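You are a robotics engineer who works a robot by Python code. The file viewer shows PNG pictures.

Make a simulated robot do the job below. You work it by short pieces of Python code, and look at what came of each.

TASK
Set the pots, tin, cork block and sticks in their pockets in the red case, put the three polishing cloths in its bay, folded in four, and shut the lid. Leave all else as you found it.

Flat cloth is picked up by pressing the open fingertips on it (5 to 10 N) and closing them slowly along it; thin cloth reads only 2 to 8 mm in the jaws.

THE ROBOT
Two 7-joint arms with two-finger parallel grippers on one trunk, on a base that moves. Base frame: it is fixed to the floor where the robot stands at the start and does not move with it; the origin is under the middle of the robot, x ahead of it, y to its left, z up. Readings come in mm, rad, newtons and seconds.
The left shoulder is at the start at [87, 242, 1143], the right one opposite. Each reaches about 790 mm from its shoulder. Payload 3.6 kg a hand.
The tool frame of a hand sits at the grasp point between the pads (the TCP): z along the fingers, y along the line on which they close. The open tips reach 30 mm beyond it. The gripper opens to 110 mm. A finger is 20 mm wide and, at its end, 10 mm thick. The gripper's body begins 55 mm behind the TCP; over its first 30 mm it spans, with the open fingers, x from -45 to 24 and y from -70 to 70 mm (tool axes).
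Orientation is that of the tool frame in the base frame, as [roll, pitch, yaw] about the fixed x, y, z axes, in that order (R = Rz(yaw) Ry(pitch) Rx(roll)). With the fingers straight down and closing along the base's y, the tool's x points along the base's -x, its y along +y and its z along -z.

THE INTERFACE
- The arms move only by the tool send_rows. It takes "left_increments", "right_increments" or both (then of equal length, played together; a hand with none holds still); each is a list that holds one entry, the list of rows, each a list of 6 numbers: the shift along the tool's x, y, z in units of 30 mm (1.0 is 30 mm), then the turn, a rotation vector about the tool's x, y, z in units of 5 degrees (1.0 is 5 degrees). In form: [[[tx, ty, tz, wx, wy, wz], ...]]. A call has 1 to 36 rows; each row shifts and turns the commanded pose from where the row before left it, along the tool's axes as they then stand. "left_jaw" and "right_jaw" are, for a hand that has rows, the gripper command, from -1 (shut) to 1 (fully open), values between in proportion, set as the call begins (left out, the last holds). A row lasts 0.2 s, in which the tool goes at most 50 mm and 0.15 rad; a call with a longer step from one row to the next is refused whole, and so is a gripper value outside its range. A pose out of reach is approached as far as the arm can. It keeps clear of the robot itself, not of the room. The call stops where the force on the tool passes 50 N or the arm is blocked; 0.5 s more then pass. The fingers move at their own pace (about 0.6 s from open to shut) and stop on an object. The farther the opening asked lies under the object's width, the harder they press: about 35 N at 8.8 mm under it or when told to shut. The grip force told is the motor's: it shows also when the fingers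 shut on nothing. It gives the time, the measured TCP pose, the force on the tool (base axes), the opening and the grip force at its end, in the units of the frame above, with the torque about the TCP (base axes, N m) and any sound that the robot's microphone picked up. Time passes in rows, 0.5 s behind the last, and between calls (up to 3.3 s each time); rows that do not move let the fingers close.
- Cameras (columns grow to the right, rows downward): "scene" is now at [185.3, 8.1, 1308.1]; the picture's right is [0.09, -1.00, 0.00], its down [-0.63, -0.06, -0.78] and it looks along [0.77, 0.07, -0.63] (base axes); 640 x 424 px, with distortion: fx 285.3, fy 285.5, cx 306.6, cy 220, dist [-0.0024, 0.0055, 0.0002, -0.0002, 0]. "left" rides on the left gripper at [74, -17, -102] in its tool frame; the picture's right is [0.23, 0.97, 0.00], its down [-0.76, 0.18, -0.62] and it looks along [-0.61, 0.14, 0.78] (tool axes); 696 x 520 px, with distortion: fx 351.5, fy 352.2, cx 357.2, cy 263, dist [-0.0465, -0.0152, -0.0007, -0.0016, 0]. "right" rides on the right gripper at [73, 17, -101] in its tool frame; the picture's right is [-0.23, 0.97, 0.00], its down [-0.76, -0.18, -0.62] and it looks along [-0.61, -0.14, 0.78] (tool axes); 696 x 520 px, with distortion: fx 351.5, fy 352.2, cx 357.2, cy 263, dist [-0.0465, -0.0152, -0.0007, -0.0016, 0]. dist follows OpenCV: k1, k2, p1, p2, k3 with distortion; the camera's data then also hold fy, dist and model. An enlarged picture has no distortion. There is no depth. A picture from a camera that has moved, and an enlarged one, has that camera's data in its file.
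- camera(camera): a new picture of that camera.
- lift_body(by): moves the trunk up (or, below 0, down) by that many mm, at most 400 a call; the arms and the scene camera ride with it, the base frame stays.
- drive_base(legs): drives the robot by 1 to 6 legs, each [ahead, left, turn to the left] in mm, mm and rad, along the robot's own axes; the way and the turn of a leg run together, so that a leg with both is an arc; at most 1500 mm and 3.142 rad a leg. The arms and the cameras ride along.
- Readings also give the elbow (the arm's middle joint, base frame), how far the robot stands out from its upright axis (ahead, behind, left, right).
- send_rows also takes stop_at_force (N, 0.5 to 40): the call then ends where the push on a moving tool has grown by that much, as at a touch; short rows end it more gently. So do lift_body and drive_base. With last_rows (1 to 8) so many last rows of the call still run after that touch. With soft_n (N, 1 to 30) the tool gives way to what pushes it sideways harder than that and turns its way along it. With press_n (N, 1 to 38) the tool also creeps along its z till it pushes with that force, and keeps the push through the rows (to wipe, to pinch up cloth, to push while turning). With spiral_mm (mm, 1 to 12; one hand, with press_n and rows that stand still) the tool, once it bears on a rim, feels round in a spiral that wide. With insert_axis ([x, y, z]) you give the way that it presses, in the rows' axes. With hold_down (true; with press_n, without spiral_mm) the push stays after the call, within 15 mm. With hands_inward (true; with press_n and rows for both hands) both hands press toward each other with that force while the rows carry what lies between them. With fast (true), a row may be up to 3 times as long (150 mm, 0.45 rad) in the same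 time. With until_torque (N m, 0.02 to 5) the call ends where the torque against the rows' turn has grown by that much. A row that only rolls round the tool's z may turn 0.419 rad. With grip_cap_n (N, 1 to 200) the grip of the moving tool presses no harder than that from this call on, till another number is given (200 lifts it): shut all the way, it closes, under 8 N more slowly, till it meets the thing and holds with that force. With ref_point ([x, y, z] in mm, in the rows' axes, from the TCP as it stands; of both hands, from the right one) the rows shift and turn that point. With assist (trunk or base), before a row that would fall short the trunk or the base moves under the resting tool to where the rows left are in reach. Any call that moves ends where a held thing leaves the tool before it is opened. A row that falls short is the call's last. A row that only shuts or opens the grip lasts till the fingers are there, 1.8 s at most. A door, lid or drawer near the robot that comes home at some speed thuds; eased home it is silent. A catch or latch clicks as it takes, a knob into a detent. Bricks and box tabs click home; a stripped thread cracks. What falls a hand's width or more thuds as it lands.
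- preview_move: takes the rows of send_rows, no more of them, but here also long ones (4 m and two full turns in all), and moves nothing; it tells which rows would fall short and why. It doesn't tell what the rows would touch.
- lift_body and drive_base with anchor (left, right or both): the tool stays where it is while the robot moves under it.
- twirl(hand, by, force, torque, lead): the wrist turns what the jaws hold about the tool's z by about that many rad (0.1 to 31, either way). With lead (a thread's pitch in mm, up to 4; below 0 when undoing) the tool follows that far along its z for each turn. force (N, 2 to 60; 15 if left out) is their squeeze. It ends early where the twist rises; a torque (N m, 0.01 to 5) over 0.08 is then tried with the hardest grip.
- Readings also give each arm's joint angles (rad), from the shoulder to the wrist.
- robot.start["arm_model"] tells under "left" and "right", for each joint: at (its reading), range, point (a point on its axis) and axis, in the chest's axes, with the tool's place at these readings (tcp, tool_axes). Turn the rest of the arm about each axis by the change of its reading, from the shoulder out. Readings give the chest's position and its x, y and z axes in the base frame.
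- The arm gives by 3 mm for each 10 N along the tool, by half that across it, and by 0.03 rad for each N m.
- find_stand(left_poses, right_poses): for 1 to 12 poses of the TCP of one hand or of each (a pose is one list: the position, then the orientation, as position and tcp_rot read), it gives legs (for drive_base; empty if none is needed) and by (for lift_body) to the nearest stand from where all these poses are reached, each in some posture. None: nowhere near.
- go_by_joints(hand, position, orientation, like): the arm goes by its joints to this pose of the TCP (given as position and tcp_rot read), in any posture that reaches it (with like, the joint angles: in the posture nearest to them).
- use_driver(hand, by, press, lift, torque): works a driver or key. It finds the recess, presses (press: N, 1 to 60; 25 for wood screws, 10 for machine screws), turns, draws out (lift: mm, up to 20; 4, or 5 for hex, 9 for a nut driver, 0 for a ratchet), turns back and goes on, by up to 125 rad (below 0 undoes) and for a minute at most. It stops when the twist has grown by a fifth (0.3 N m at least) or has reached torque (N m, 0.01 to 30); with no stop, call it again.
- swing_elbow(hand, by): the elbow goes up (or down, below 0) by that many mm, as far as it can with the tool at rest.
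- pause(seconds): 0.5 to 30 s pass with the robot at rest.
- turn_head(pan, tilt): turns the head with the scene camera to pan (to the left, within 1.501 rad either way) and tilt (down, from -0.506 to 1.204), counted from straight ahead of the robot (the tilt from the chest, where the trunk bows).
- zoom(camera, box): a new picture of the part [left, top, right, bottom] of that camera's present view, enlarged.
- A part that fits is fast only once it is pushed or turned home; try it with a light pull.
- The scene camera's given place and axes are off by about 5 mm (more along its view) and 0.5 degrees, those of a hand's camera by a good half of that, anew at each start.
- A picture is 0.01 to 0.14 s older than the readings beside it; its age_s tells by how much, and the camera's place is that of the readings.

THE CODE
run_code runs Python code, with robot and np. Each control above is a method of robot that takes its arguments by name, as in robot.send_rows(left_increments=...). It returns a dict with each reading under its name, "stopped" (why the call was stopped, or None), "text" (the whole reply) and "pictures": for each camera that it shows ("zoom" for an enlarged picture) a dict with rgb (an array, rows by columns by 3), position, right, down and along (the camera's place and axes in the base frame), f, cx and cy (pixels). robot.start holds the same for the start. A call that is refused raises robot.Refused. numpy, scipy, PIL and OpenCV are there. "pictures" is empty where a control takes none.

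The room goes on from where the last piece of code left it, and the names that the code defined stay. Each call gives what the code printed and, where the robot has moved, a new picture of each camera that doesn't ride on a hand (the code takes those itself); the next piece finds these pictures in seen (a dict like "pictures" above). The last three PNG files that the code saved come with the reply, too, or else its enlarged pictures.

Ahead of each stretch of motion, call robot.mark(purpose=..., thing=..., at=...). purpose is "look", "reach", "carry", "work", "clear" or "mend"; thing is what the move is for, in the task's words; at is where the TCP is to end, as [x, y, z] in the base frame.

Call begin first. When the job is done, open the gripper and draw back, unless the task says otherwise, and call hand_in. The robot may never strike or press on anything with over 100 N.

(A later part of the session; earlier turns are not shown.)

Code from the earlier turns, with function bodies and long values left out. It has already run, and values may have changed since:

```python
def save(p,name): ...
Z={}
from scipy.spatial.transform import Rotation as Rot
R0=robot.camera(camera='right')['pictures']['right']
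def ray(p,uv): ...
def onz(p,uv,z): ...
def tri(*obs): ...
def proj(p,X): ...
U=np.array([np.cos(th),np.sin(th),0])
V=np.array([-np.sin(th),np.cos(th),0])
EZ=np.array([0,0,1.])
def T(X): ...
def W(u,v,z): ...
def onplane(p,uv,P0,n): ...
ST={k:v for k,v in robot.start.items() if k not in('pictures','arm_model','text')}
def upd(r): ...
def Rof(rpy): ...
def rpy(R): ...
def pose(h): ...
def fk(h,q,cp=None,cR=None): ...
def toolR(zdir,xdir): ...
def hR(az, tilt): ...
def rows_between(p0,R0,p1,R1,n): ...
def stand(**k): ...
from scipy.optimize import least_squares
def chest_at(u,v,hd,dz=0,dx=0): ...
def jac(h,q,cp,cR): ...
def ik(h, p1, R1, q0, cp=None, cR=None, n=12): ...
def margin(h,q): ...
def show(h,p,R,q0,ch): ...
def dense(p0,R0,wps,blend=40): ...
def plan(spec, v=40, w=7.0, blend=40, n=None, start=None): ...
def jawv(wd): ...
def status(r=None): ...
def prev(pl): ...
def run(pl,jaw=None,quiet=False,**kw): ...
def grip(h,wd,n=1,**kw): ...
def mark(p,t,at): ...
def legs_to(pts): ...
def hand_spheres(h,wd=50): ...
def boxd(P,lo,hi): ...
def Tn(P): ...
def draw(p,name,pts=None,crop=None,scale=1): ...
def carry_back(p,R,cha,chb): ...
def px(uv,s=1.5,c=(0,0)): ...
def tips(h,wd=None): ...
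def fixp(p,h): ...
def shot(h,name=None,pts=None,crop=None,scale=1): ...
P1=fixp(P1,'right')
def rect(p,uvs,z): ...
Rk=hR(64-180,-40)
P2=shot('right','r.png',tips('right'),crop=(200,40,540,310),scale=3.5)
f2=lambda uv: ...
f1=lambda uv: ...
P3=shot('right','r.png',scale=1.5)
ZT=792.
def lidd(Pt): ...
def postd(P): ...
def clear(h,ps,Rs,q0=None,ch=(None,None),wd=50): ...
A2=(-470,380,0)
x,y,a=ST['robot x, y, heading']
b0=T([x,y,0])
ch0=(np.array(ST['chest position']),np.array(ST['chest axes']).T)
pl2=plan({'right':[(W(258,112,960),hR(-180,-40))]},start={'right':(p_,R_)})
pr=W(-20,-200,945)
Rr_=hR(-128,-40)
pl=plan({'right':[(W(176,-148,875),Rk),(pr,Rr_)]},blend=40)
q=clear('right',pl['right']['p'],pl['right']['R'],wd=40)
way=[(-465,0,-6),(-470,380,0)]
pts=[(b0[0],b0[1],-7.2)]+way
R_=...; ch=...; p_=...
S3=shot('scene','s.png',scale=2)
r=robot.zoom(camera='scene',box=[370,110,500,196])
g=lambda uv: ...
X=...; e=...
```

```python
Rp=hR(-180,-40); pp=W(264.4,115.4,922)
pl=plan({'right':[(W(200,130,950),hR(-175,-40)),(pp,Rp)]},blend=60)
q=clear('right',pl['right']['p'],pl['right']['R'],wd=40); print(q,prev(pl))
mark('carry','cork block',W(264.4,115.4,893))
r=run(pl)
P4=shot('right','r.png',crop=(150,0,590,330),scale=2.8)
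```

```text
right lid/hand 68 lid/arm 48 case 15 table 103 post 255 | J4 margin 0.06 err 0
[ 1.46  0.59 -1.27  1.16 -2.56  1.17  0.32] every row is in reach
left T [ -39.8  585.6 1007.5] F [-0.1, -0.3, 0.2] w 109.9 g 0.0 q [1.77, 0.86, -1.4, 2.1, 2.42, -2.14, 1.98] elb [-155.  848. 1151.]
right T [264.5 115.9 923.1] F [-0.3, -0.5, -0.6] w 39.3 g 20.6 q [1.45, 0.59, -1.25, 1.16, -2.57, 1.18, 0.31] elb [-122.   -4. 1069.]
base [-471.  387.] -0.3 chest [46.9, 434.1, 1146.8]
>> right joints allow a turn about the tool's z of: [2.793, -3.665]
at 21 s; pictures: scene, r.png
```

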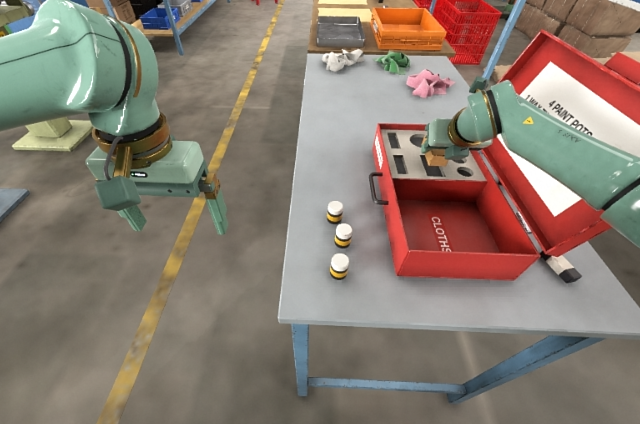

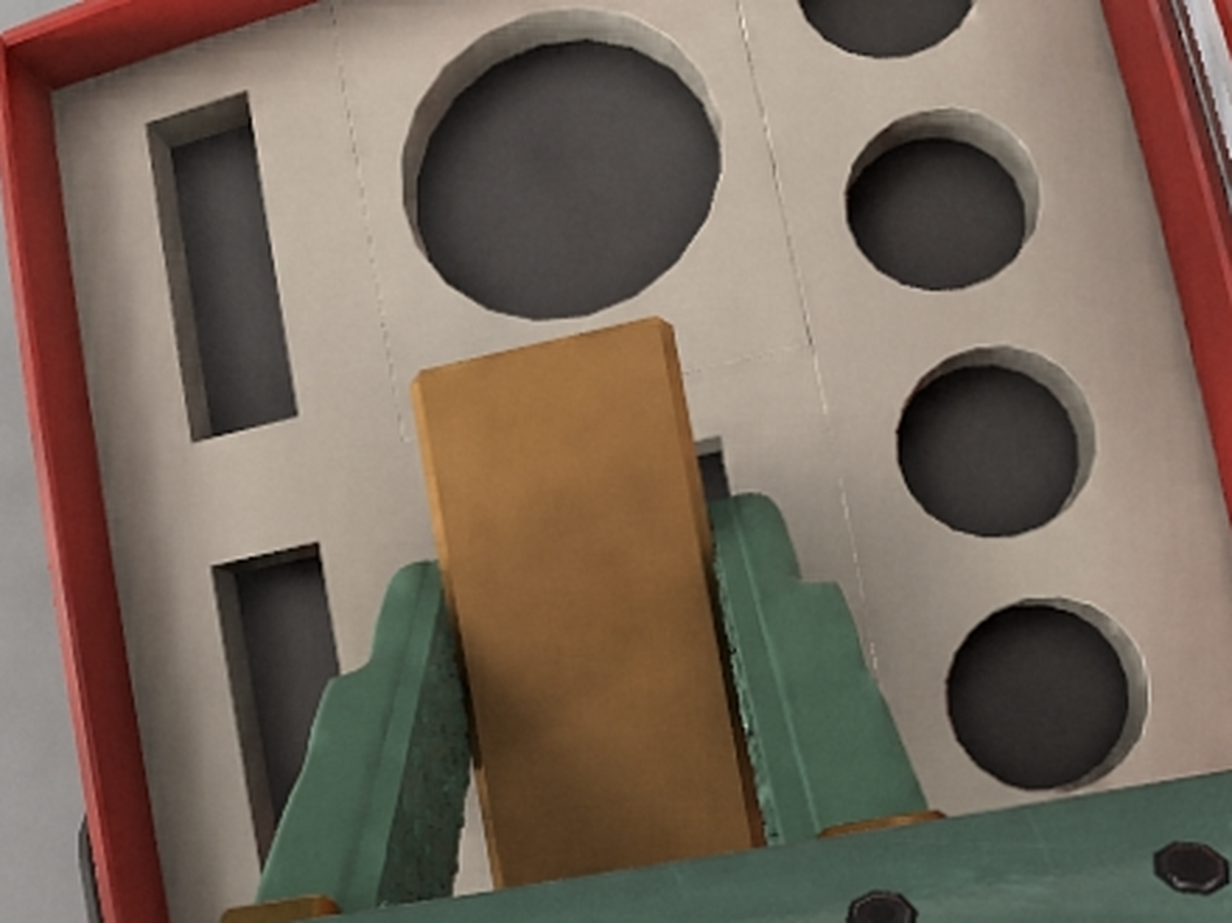

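```python
h2=lambda uv:T(onz(Z['h'],px(uv,2),862)); d1=lambda uv:T(onz(Z['d'],uv,862))
M={'sF_FL':h2((167,220)),'sF_FR':h2((257,222)),'sF_NR':h2((302,377)),'sF_NL':h2((207,375)),'sN_FL':h2((224,438)),'sN_FR':h2((323,440)),'sN_NR':h2((378,628)),'sN_NL':h2((273,625)),'c_FL':h2((486,438)),'c_FR':h2((656,442)),'c_NR':h2((746,651)),'c_NL':h2((563,647))}
for k,v in M.items(): print(k,v)
print([d1(uv) for uv in [(287,211),(380,209),(355,320),(253,323)]])
def circ(P):
    P=np.array(P)[:,:2]; A=np.c_[2*P,np.ones(len(P))]; s=np.linalg.lstsq(A,(P**2).sum(1),rcond=None)[0]; return s[:2],np.sqrt(s[2]+s[0]**2+s[1]**2)
for n,uvs in dict(tin=[(388,282),(490,232),(644,318),(545,371)],p1=[(691,252),(745,225),(833,272),(780,299)],p2=[(740,353),(797,323),(888,377),(835,406)],p3=[(794,467),(855,434),(949,491),(893,522)],p4=[(853,587),(915,552),(1017,618),(957,651)]).items():
    c,r_=circ([h2(uv) for uv in uvs]); M[n]=np.array([*c,862]); print(n,c,r_)
f4=lambda uv:px(uv,2.8,(150,0))
obs={'sF_FL':(146,123),'sF_FR':(248,90),'sF_NR':(299,415),'sF_NL':(192,442),'sN_FL':(211,566),'sN_FR':(320,542),'c_FR':(721,436)}
cobs=dict(tin=[(402,182),(575,9),(722,140),(548,320)],p2=[(845,205),(948,107),(1040,190),(938,290)],p3=[(896,445),(997,346),(1096,432),(992,537)],p4=[(946,700),(1050,597),(1151,690),(1040,790)])
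def fitfoam(P,obs,cobs,f,z0=None):
    def res(x):
        z=x[2] if z0 is None else z0
        c,s=np.cos(x[3]),np.sin(x[3]); Rm=np.array([[c,-s],[s,c]]); e=[]
        mp=lambda k:Rm@(M[k][:2]-[330,115])+[330,115]+x[:2]
        for k,uv in obs.items(): e+=list(T(onz(P,f(uv),z))[:2]-mp(k))
        for k,uvs in cobs.items(): e+=list(circ([T(onz(P,f(uv),z)) for uv in uvs])[0]-mp(k))
        return e
    s=least_squares(res,[0,0,862,0]); print('fit du dv z yaw',s.x[:3],np.degrees(s.x[3]),'res',np.abs(s.fun).max()); x=s.x
    c,s_=np.cos(x[3]),np.sin(x[3]); Rm=np.array([[c,-s_],[s_,c]])
    return (lambda P_:np.array([*(Rm@(np.array(P_)[:2]-[330,115])+[330,115]+x[:2]),x[2] if z0 is None else z0])),np.degrees(x[3])
mp,yw=fitfoam(P4,obs,cobs,f4)
cc=np.mean([M[k] for k in('c_FL','c_FR','c_NR','c_NL')],0); print('cork pocket',mp(cc),mp(M['c_FL']),mp(M['c_FR']))
for z in (907,911): print([T(onz(P4,f4(uv),z)) for uv in [(411,374),(671,314),(495,888),(763,843)]])
```

```text
sF_FL [415.23 202.77 862.  ]
sF_FR [415.28 177.77 862.  ]
sF_NR [341.27 177.98 862.  ]
sF_NL [341.1  202.74 862.  ]
sN_FL [313.55 202.54 862.  ]
sN_FR [313.79 177.37 862.  ]
sN_NR [239.18 177.53 862.  ]
sN_NL [239.22 202.35 862.  ]
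c_FL [316.45 135.53 862.  ]
c_FR [316.6  92.5 862. ]
c_NR [234.45  92.28 862.  ]
c_NL [234.05 135.13 862.  ]
[array([318.67, 137.24, 862.  ]), array([318.81,  94.06, 862.  ]), array([236.32,  93.86, 862.  ]), array([235.77, 137.19, 862.  ])]
tin [379.85 114.19] 33.29055026064187
p1 [401.39  42.36] 18.403148580553143
p2 [353.12  42.22] 18.64872425751224
p3 [304.05  42.16] 18.37062608052021
p4 [255.32  41.81] 18.63313865795386
fit du dv z yaw [  0.17  -2.82 853.12] 0.3980806048114839 res 0.45263914426516294
cork pocket [275.57 110.66 853.12] [316.48 132.62 853.12] [316.93  89.59 853.12]
[array([318.94, 135.78, 907.  ]), array([318.71,  96.5 , 907.  ]), array([241.9 , 136.13, 907.  ]), array([242.15,  97.16, 907.  ])]
[array([317.12, 134.75, 911.  ]), array([316.89,  96.6 , 911.  ]), array([242.28, 135.1 , 911.  ]), array([242.53,  97.24, 911.  ])]
at 21 s; pictures: none, as the robot has not moved
```

```python
p,R=pose('right'); Rn=Rot.from_euler('z',1.0,degrees=True).as_matrix()@R
t0=T(p); tgt=np.array([t0[0]-3.8,t0[1]-5.6-0.2])
r=run(plan({'right':[(W(*tgt,907),Rn)]},v=12),quiet=True)
print(T(pose('right')[0]),tgt)
r=run(plan({'right':[(W(*tgt,889),Rn)]},v=5),stop_at_force=4)
P5=shot('right','r.png',crop=(150,0,590,330),scale=2.8)
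```

```text
[260.2  110.46 906.4 ] [260.71 110.06]
left T [ -40.1  585.7 1007.5] F [-0.2, -0.1, 0.2] w 109.9 g 0.1 q [1.77, 0.86, -1.4, 2.1, 2.42, -2.14, 1.98] elb [-155.  848. 1151.]
right T [261.  110.8 892.8] F [-0.9, -0.9, 1.8] w 39.3 g 20.7 q [1.39, 0.59, -1.24, 1.15, -2.58, 1.11, 0.32] elb [-127.   -5. 1054.]
base [-471.  387.] -0.3 chest [46.6, 434.2, 1146.7]
STOPPED stopped in row 5 (right hand): the force on the tool changed by as much as was asked; the commanded pose now lies on the row's line, as far along as the tool got
>> right joints allow a turn about the tool's z of: [2.967, -3.84]
>> stopped in row 5 (right hand): the force on the tool changed by as much as was asked; the commanded pose now lies on the row's line, as far along as the tool got
at 23 s; pictures: scene, r.png
```

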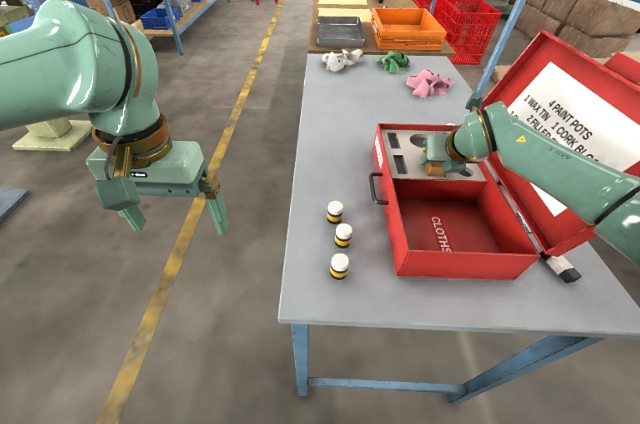

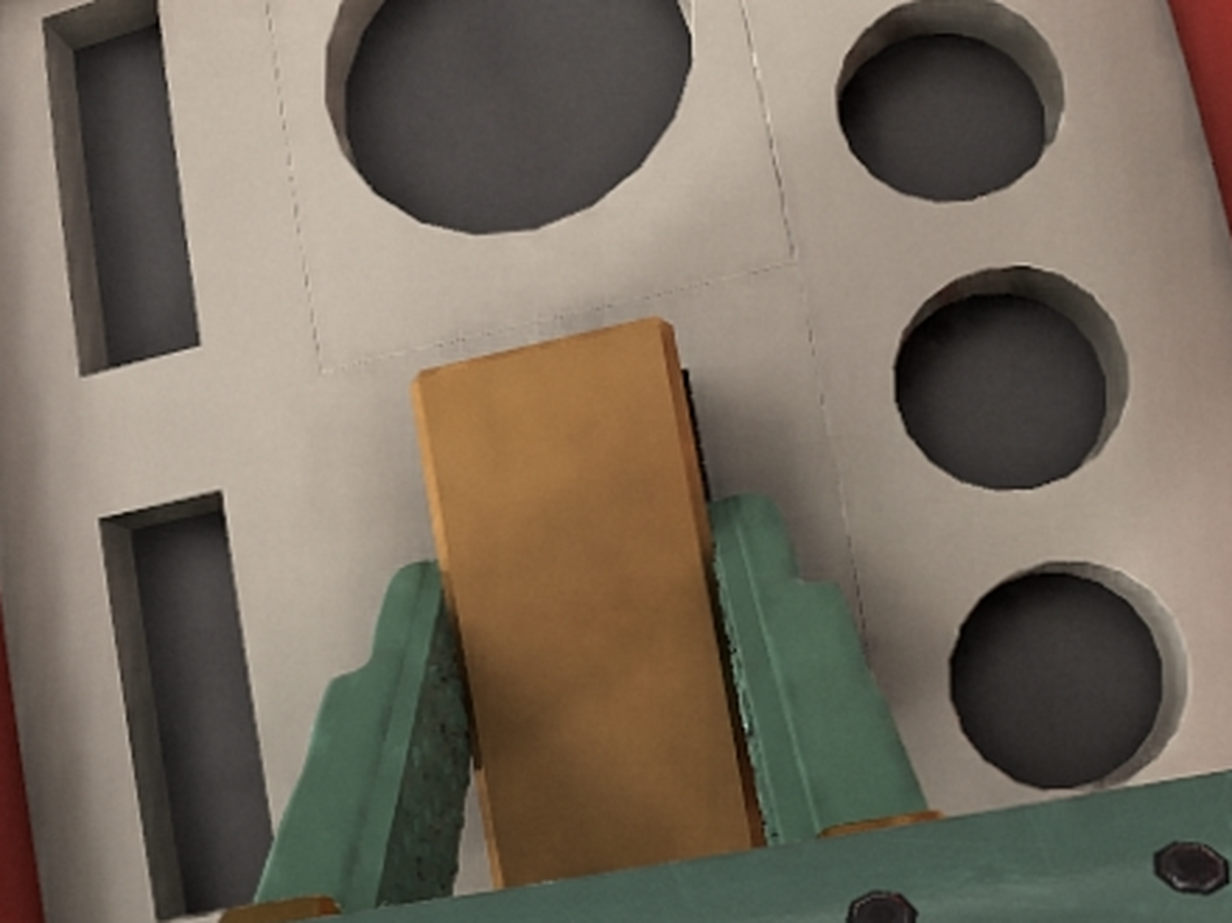

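```python
draw(R0,'a.png',crop=(200,140,530,270),scale=4)
def cam_tool(p,tcp):
    t,R=tcp; q=dict(p); q['position']=R.T@(np.array(p['position'])-t)
    for k in('right','down','along'): q[k]=R.T@np.array(p[k])
    return q
raw=robot.camera(camera='right')['pictures']['right']; CT={'right':cam_tool(raw,pose('right'))}
raw=robot.camera(camera='left')['pictures']['left']; CT['left']=cam_tool(raw,pose('left'))
draw(raw,'b.png',crop=(190,140,520,270),scale=4)
mark('clear','cork block',W(225,112,940))
r=grip('right',52)
Rs1=hR(15.7-180,-40); f_=np.cos(np.radians(15.7))*U+np.sin(np.radians(15.7))*V
ps1=W(46.3,-105,826)-13*f_; pre=ps1-Rs1[:,2]*50
p,R=pose('right')
pl=plan({'right':[(p-R[:,2]*25+EZ*25,R),(W(-65,90,945),R),(W(-65,-120,925),Rs1),(pre,Rs1)]},blend=70)
q=clear('right',pl['right']['p'],pl['right']['R'],wd=45); print(q,prev(pl),len(pl['right']['rows']))
clear('right',[ps1],[Rs1],q,wd=45)
```

```text
right lid/hand 27 lid/arm 42 case -14 table 45 post 250 | J4 margin -0.02 err 0
[ 1.06  1.61 -1.34  1.77 -1.6   0.49 -0.36] right hand would fall short: row 10 (row 10: joint 4 at its end (1 is at the shoulder); short by 36.0 mm and 0.035 rad; another posture of the arm reaches the last pose; with assist the robot looks for a place from which the rows are in reach) 17
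right lid/hand 17 lid/arm 61 case 48 table 7 post 232 | J4 margin 0.88 err 0
at 24 s; pictures: scene, a.png, b.png
```

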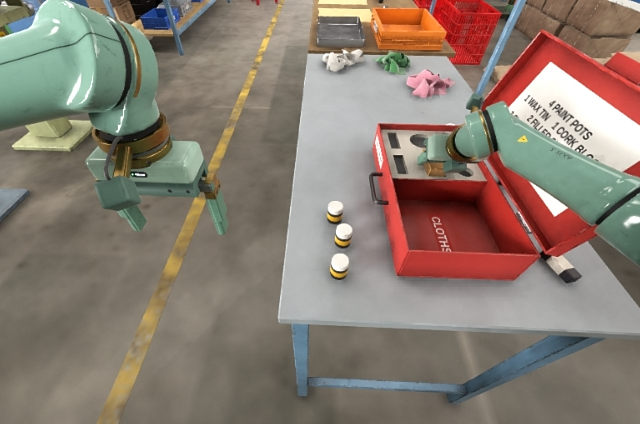

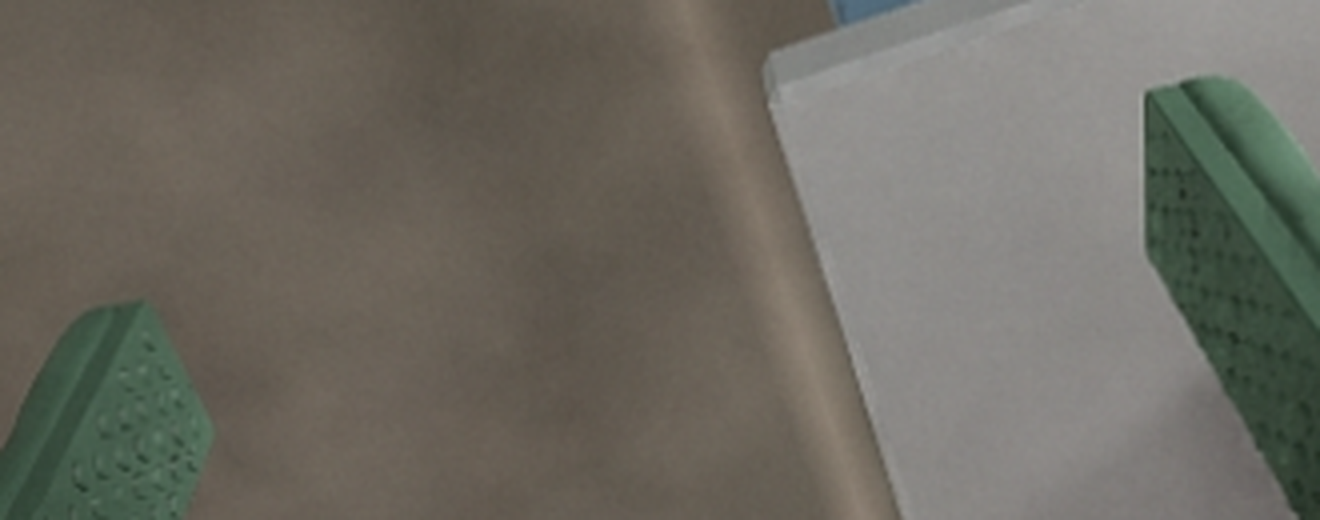

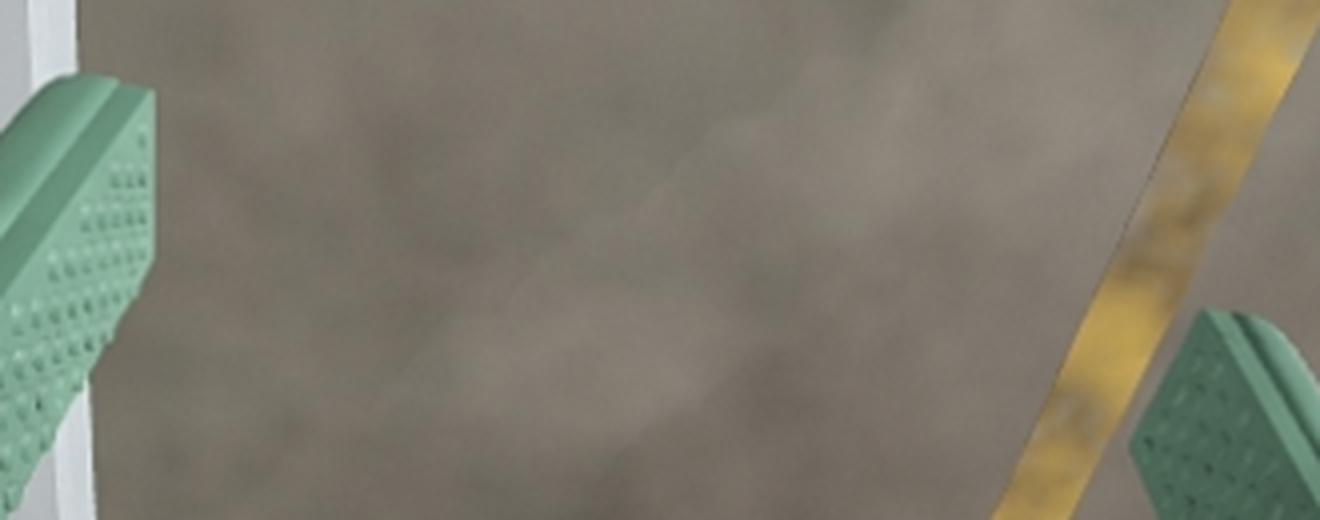

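```python
def calib(h,obs):
    def res(x):
        c=dict(CT[h]); c['position']=CT[h]['position']+x[:3]
        return np.concatenate([(proj(c,[X])[0]-uv) for X,uv in obs])
    s=least_squares(res,[0,0,0]); print(h,s.x,np.round(s.fun,1)); return s.x
a4=lambda uv:px(uv,4,(200,140)); b4=lambda uv:px(uv,4,(190,140))
DC={}
DC['right']=calib('right',[((10,-54.95,30),a4((143,299))),((-10,-54.95,30),a4((215,432))),((10,54.95,30),a4((1145,92))),((-10,54.95,30),a4((1146,255))),((10,-32.85,30),f1((207,581))),((-10,-32.85,30),f1((263,715))),((10,32.85,30),f1((813,455))),((10,-27.9,30),f2((322,571))),((10,27.9,30),f2((775,477)))])
DC['left']=calib('left',[((10,-54.95,30),b4((156,92))),((-10,-54.95,30),b4((155,255))),((10,54.95,30),b4((1205,308))),((-10,54.95,30),b4((1128,445)))])
def shot(h,name=None,pts=None,crop=None,scale=1):
    p=dict(robot.camera(camera=h)['pictures'][h])
    if h!='scene': p['tcp']=pose(h); p['position']=np.array(p['position'])+p['tcp'][1]@DC[h]
    if name: draw(p,name,pts,crop,scale)
    return p
p,R=pose('right')
Rm=hR(-172,-33)
pl=plan({'right':[(p-R[:,2]*25+EZ*25,R),(W(20,75,935),R),(W(-62,-15,925),Rm),(W(-55,-120,905),Rs1),(pre,Rs1)]},blend=50)
q=clear('right',pl['right']['p'][2:],pl['right']['R'][2:],wd=45); print(q,prev(pl),len(pl['right']['rows']))
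```

```text
right [ 3.94 -0.53 -5.79] [-0.  -0.  -0.1  1.8 -0.  -1.1  0.2  0.5  0.3 -0.6  1.3  2.5 -1.  -0.8
  0.7 -0.8 -1.1 -0.9]
left [-0.29 -1.1   3.25] [ 0.6 -2.7  0.2  1.1 -0.4  0.  -0.6  1.9]
right lid/hand 12 lid/arm 41 case 25 table 45 post 257 | J5 margin 0.11 err 0
[ 1.14  1.61 -1.42  1.77 -1.6   0.49 -0.36] every row is in reach 15
at 24 s; pictures: scene
```

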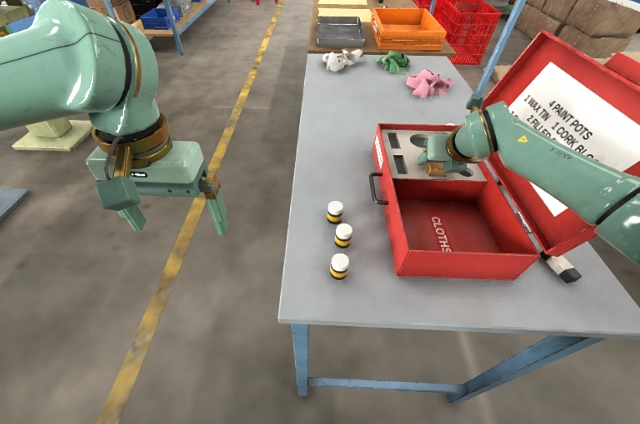

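```python
pl=plan({'right':[(p-R[:,2]*25+EZ*25,R),(W(0,70,930),hR(-176,-36)),(W(-82,-15,920),Rm),(W(-65,-120,900),Rs1),(pre,Rs1)]},blend=50)
q=clear('right',pl['right']['p'][2:],pl['right']['R'][2:],wd=45); t=prev(pl); print(q,t,len(pl['right']['rows']))
if t.startswith('every'):
    mark('reach','sticks',ps1)
    r=run(pl)
    P6=shot('right','r.png',crop=(150,0,590,330),scale=2.8)
    r=robot.zoom(camera='scene',box=[370,110,500,196]); draw(r['pictures']['zoom'],'z.png',scale=1.5)
```

```text
right lid/hand 26 lid/arm 41 case 21 table 45 post 256 | J4 margin 0.13 err 0
[ 1.14  1.61 -1.41  1.77 -1.6   0.49 -0.36] every row is in reach 16
left T [ -39.9  585.5 1007.6] F [-0.5, 0.3, 0.2] w 109.9 g 0.0 q [1.77, 0.86, -1.4, 2.1, 2.41, -2.14, 1.98] elb [-155.  848. 1151.]
right T [   2.4 -118.3  864.4] F [-0.4, -0.8, -0.3] w 52.1 g 0.1 q [1.12, 1.62, -1.39, 1.77, -1.59, 0.49, -0.36] elb [-374. -165. 1139.]
base [-471.  387.] -0.3 chest [46.6, 433.9, 1147.2]
>> right joints allow a turn about the tool's z of: [3.316, -2.618]
at 28 s; pictures: scene, r.png, z.png
```

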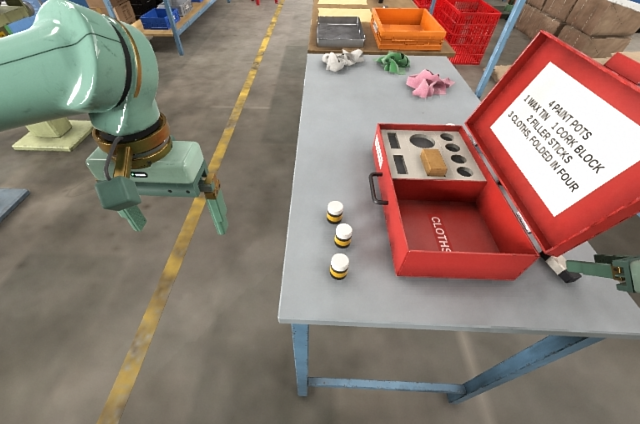

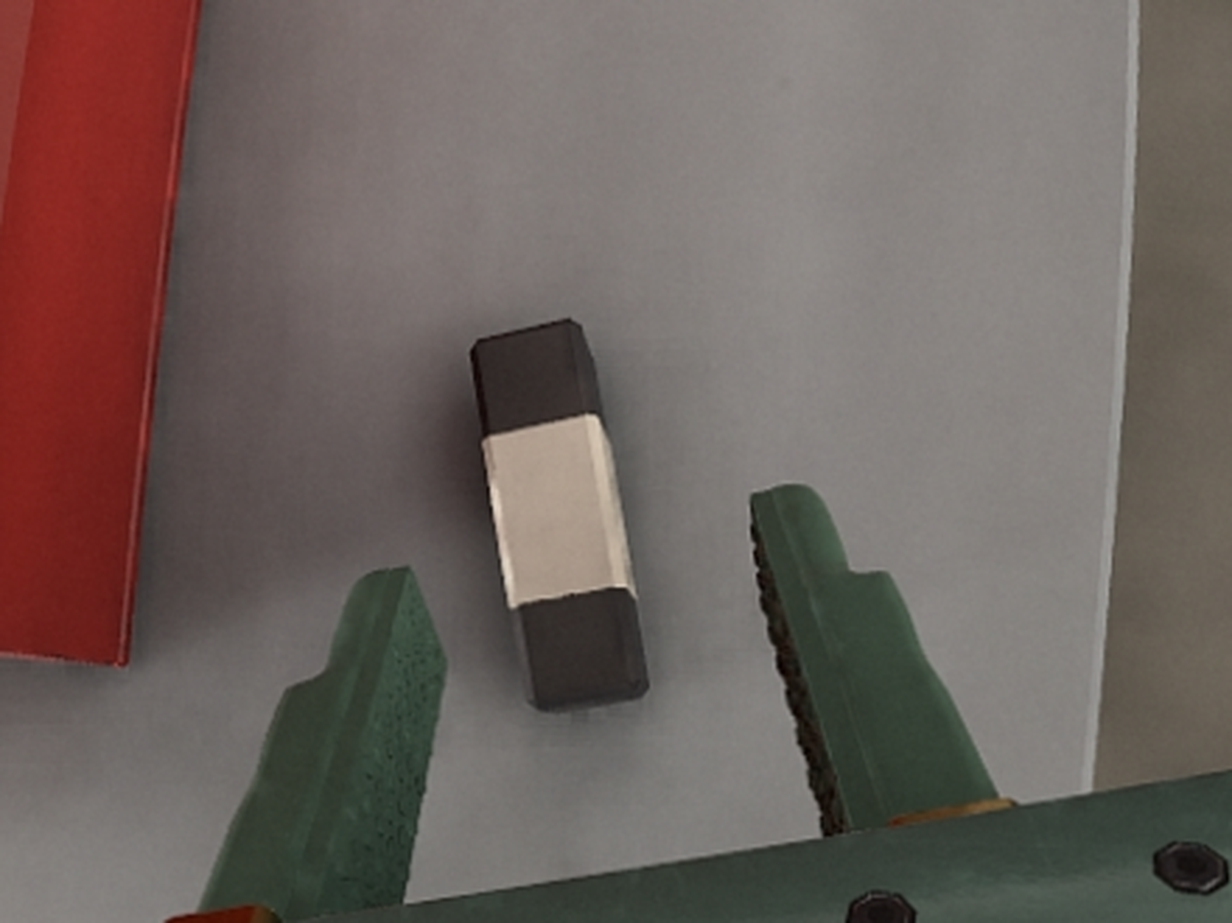

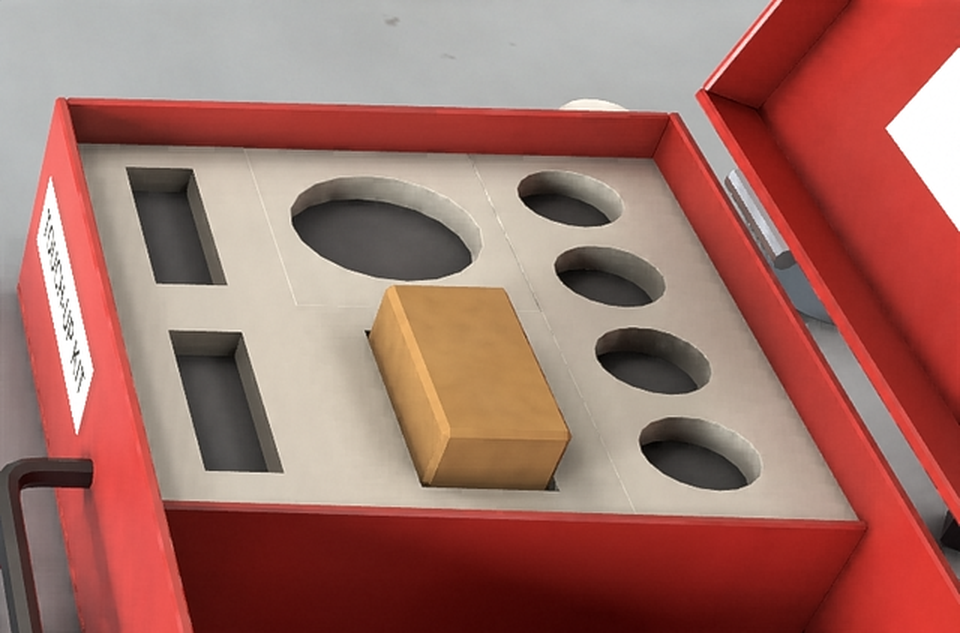

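```python
uvs=[f4(uv) for uv in [(470,340),(583,316),(650,694),(528,714)]]
rect(P6,uvs,808); c=rect(P6,uvs,812)
rect(P6,[f4(uv) for uv in [(483,438),(602,412),(637,588),(510,609)]],812)
print('case corner',T(onz(P6,f4((128,667)),792)))
```

```text
z 808 c [  39.3  -100.47  808.  ] len 74.7 az 15.0 wid 23.4 az -75.8
z 812 c [  38.4  -101.26  812.  ] len 73.1 az 15.0 wid 22.9 az -75.8
z 812 c [  38.85 -101.3   812.  ] len 33.8 az 15.7 wid 23.9 az -75.6
case corner [  2.6   -2.41 792.  ]
at 28 s; pictures: none, as the robot has not moved
```

```python
def dirv(az): return np.cos(np.radians(az))*U+np.sin(np.radians(az))*V
Rs1=hR(15-180,-40); ps1=W(38.6,-101,829.5)-13*dirv(15)
mark('reach','sticks',ps1)
r=run(plan({'right':[(ps1,Rs1)]},v=18),jaw={'right':42},quiet=True)
r=grip('right',0); status(r)
sN=np.mean([M[k] for k in('sN_FL','sN_FR','sN_NR','sN_NL')],0); sF=np.mean([M[k] for k in('sF_FL','sF_FR','sF_NR','sF_NL')],0); print(sN,sF)
pp=W(sN[0]-13-2.5,sN[1]-3.5,918); Rp=hR(-179.4,-40)
pl=plan({'right':[(W(-20,-112,875),Rs1),(W(-70,-110,915),Rs1),(W(-85,-15,935),Rm),(W(0,85,945),hR(-176,-36)),(W(200,175,940),Rp),(pp,Rp)]},blend=50)
q=clear('right',pl['right']['p'],pl['right']['R'],wd=22); t=prev(pl); print(q,t,len(pl['right']['rows']))
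if t.startswith('every') and 18<ST['right_gripper_width']<25:
    mark('carry','sticks',pp-27*EZ)
    r=run(pl)
    P7=shot('right','r.png',crop=(150,0,590,330),scale=2.8)
```

```text
left T [ -39.9  585.6 1007.5] F [-0.4, 0.1, 0.2] w 109.9 g 0.1 q [1.77, 0.86, -1.4, 2.1, 2.41, -2.14, 1.98] elb [-155.  848. 1151.]
right T [  26.3 -103.9  829.6] F [-0.8, -1.0, 2.9] w 21.1 g 20.7 q [1.08, 1.5, -1.4, 1.69, -1.73, 0.44, -0.22] elb [-345. -162. 1115.]
base [-471.  387.] -0.3 chest [46.7, 434.0, 1147.2]
>> right joints allow a turn about the tool's z of: [3.142, -2.793]
[276.44 189.95 862.  ] [378.22 190.31 862.  ]
right lid/hand 19 lid/arm 63 case 11 table 10 post 243 | J5 margin 0.05 err 0
[ 1.4   0.45 -1.17  1.17 -2.76  1.29  0.36] every row is in reach 17
left T [ -39.8  585.6 1007.6] F [-0.1, -0.2, 0.2] w 109.9 g 0.0 q [1.77, 0.86, -1.4, 2.1, 2.42, -2.14, 1.98] elb [-155.  848. 1151.]
right T [262.  185.7 918.5] F [0.1, -0.5, -0.8] w 21.1 g 20.2 q [1.51, 0.48, -1.38, 1.17, -2.61, 1.19, 0.48] elb [-104.   27. 1077.]
base [-471.  387.] -0.3 chest [46.9, 434.0, 1146.9]
>> right joints allow a turn about the tool's z of: [2.618, -4.014]
at 34 s; pictures: scene, r.png
```

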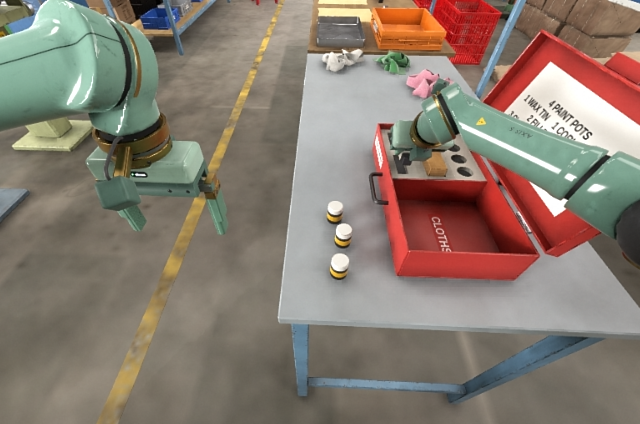

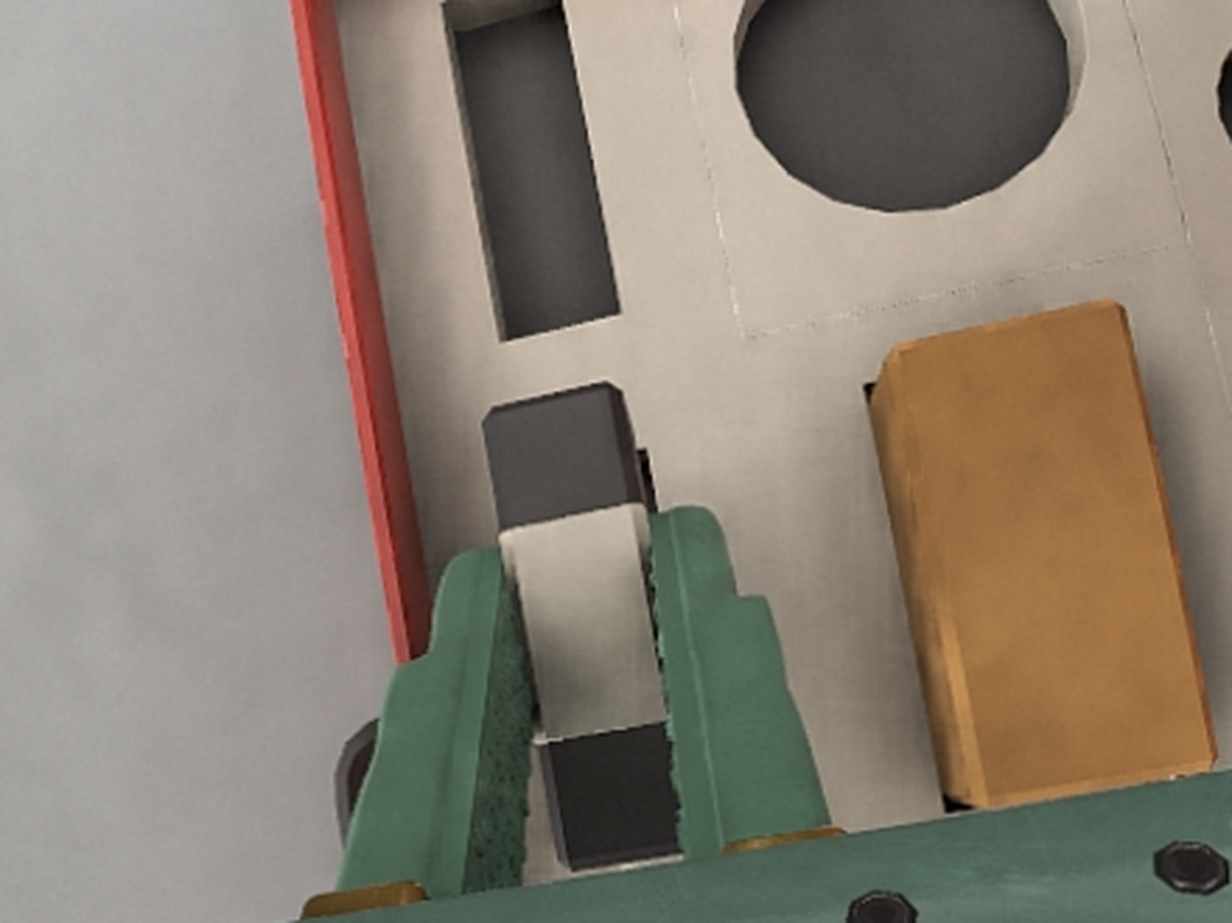

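```python
obs={'sF_FL':(442,3),'sF_NR':(622,314),'sF_NL':(500,343),'sN_FR':(648,447),'c_FL':(863,385),'c_NL':(945,812)}
mp,yw=fitfoam(P7,obs,{'tin':[(735,60),(800,180),(905,212),(1040,155),(1085,50)]},f4)
print('pocket',mp(sN),mp(M['sN_FL']),mp(M['sN_FR']),mp(M['sN_NL']))
uvs=[f4(uv) for uv in [(480,410),(619,379),(697,853),(557,874)]]
for z in (898,902,905): rect(P7,uvs,z); rect(P7,[f4(uv) for uv in [(499,532),(641,501),(678,720),(533,745)]],z)
```

```text
fit du dv z yaw [ -0.58  -3.45 859.21] 0.31019178476241 res 0.6655411709371037
pocket [275.45 186.2  859.21] [312.5  198.99 859.21] [312.87 173.83 859.21] [238.16 198.4  859.21]
z 898 c [274.6  186.96 898.  ] len 74.3 az -0.3 wid 22.3 az -90.2
z 898 c [274.95 186.95 898.  ] len 34.1 az -0.3 wid 22.9 az -89.8
z 902 c [274.01 186.47 902.  ] len 72.3 az -0.3 wid 21.7 az -90.2
z 902 c [274.35 186.46 902.  ] len 33.2 az -0.3 wid 22.3 az -89.8
z 905 c [273.56 186.1  905.  ] len 70.9 az -0.3 wid 21.2 az -90.2
z 905 c [273.9  186.09 905.  ] len 32.6 az -0.3 wid 21.8 az -89.8
at 34 s; pictures: none, as the robot has not moved
```

```python
p,R=pose('right'); Rn=Rot.from_euler('z',0.7,degrees=True).as_matrix()@R
t0=T(p); tgt=np.array([t0[0]+1.7,t0[1]])
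r=run(plan({'right':[(W(*tgt,906),Rn)]},v=12),quiet=True)
print(T(pose('right')[0]),tgt)
r=run(plan({'right':[(W(*tgt,888),Rn)]},v=5),stop_at_force=4)
P5=shot('right','r.png',crop=(150,0,590,330),scale=2)
```

```text
[263.67 185.82 905.2 ] [263.74 185.72]
left T [ -40.   585.7 1007.6] F [-0.1, 0.0, 0.3] w 109.9 g 0.0 q [1.77, 0.86, -1.4, 2.1, 2.42, -2.14, 1.98] elb [-155.  848. 1151.]
right T [263.7 185.8 895.7] F [0.1, -0.6, -0.3] w 21.1 g 20.6 q [1.47, 0.46, -1.38, 1.13, -2.61, 1.14, 0.47] elb [-105.   33. 1066.]
base [-471.  387.] -0.3 chest [46.7, 434.1, 1146.9]
STOPPED stopped in row 5 (right hand): the force on the tool changed by as much as was asked; the commanded pose now lies on the row's line, as far along as the tool got
>> right joints allow a turn about the tool's z of: [2.618, -4.014]
>> stopped in row 5 (right hand): the force on the tool changed by as much as was asked; the commanded pose now lies on the row's line, as far along as the tool got
at 36 s; pictures: scene, r.png
```

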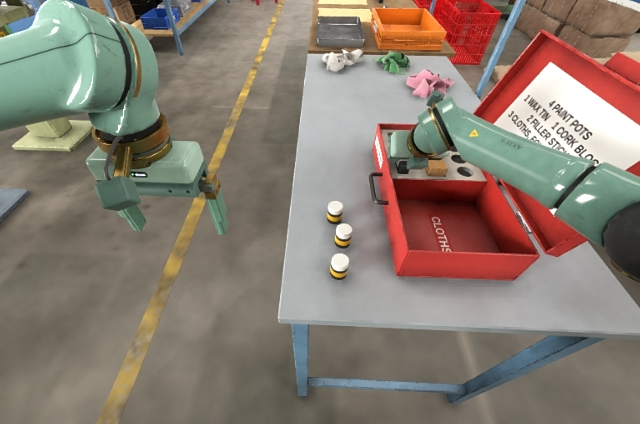

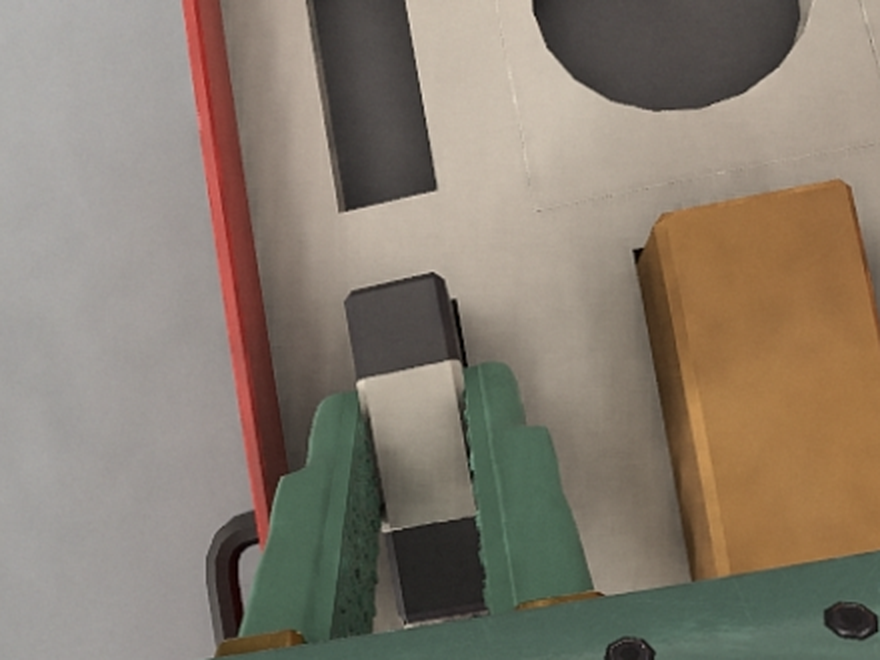

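```python
r=robot.zoom(camera='scene',box=[382,148,432,182]); Zs=r['pictures']['zoom']; draw(Zs,'z.png',scale=1.6)
r=robot.zoom(camera='right',box=[290,110,430,330]); Zr=r['pictures']['zoom']; draw(Zr,'r.png',scale=1.8)
f5=lambda uv:px(uv,2,(150,0))
obs={'sF_NR':(438,190),'sF_NL':(340,213),'sN_FR':(457,298),'c_FL':(633,250)}
mp,yw=fitfoam(P5,obs,{'tin':[(533,5),(580,80),(670,110),(770,70),(812,0)]},f5)
print('pocket',mp(sN),mp(M['sN_FL']),mp(M['sN_FR']),mp(M['sN_NL']))
rect(P5,[f5(uv) for uv in [(343,293),(442,271),(498,609),(398,624)]],882.2)
```

```text
fit du dv z yaw [ -1.13  -3.2  860.6 ] 0.8459900059620816 res 0.4764064989043675
pocket [274.21 185.95 860.6 ] [311.14 199.09 860.6 ] [311.74 173.92 860.6 ] [236.81 197.8  860.6 ]
z 882.2 c [275.13 186.17 882.2 ] len 70.6 az 0.6 wid 21.2 az -89.3
at 36 s; pictures: z.png, r.png
```

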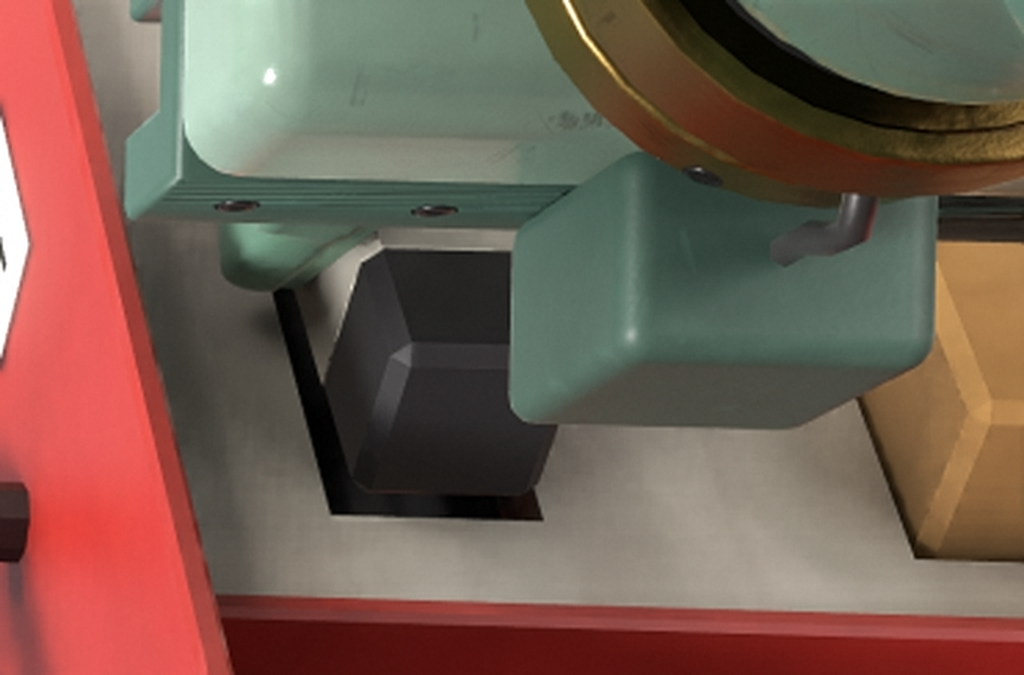

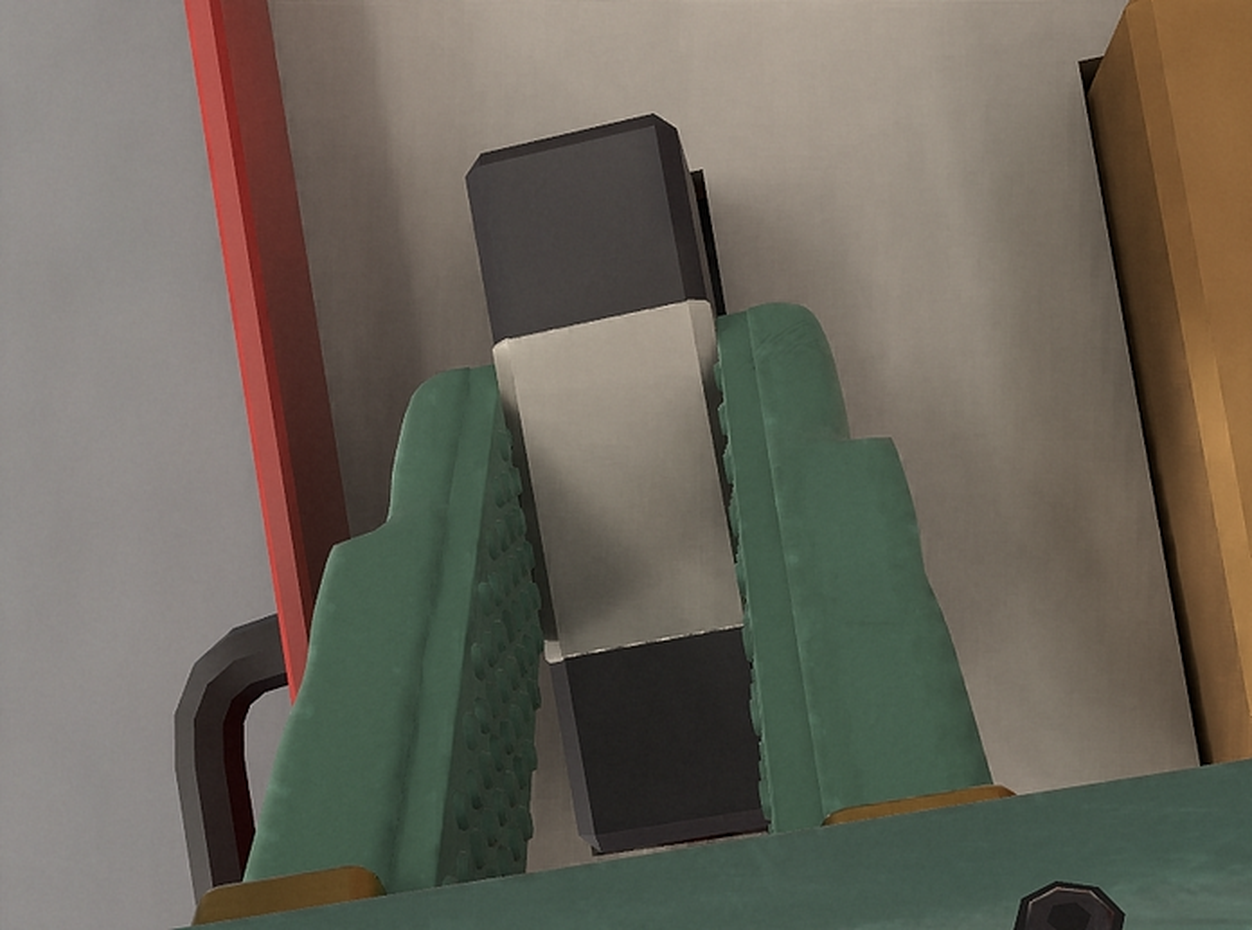

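```python
p,R=pose('right'); t0=T(p)
r=run(plan({'right':[(W(t0[0]-1.3,t0[1],t0[2]-1),R),(W(t0[0]-1.3,t0[1],886.5),R)]},v=3,blend=0),stop_at_force=5)
r=robot.zoom(camera='scene',box=[382,148,432,182]); Zs=r['pictures']['zoom']; draw(Zs,'z.png',scale=1.2)
```

```text
left T [ -40.   585.7 1007.5] F [-0.3, 0.2, 0.2] w 109.9 g 0.0 q [1.77, 0.86, -1.4, 2.1, 2.42, -2.14, 1.98] elb [-155.  848. 1151.]
right T [263.3 185.8 892.7] F [0.0, -0.7, 1.3] w 21.1 g 19.3 q [1.46, 0.46, -1.38, 1.13, -2.61, 1.13, 0.48] elb [-106.   33. 1064.]
base [-471.  387.] -0.3 chest [46.7, 434.1, 1146.9]
STOPPED stopped in row 5 (right hand): the force on the tool changed by as much as was asked; the commanded pose now lies on the row's line, as far along as the tool got
>> right joints allow a turn about the tool's z of: [2.618, -4.014]
>> stopped in row 5 (right hand): the force on the tool changed by as much as was asked; the commanded pose now lies on the row's line, as far along as the tool got
at 38 s; pictures: scene, z.png
```

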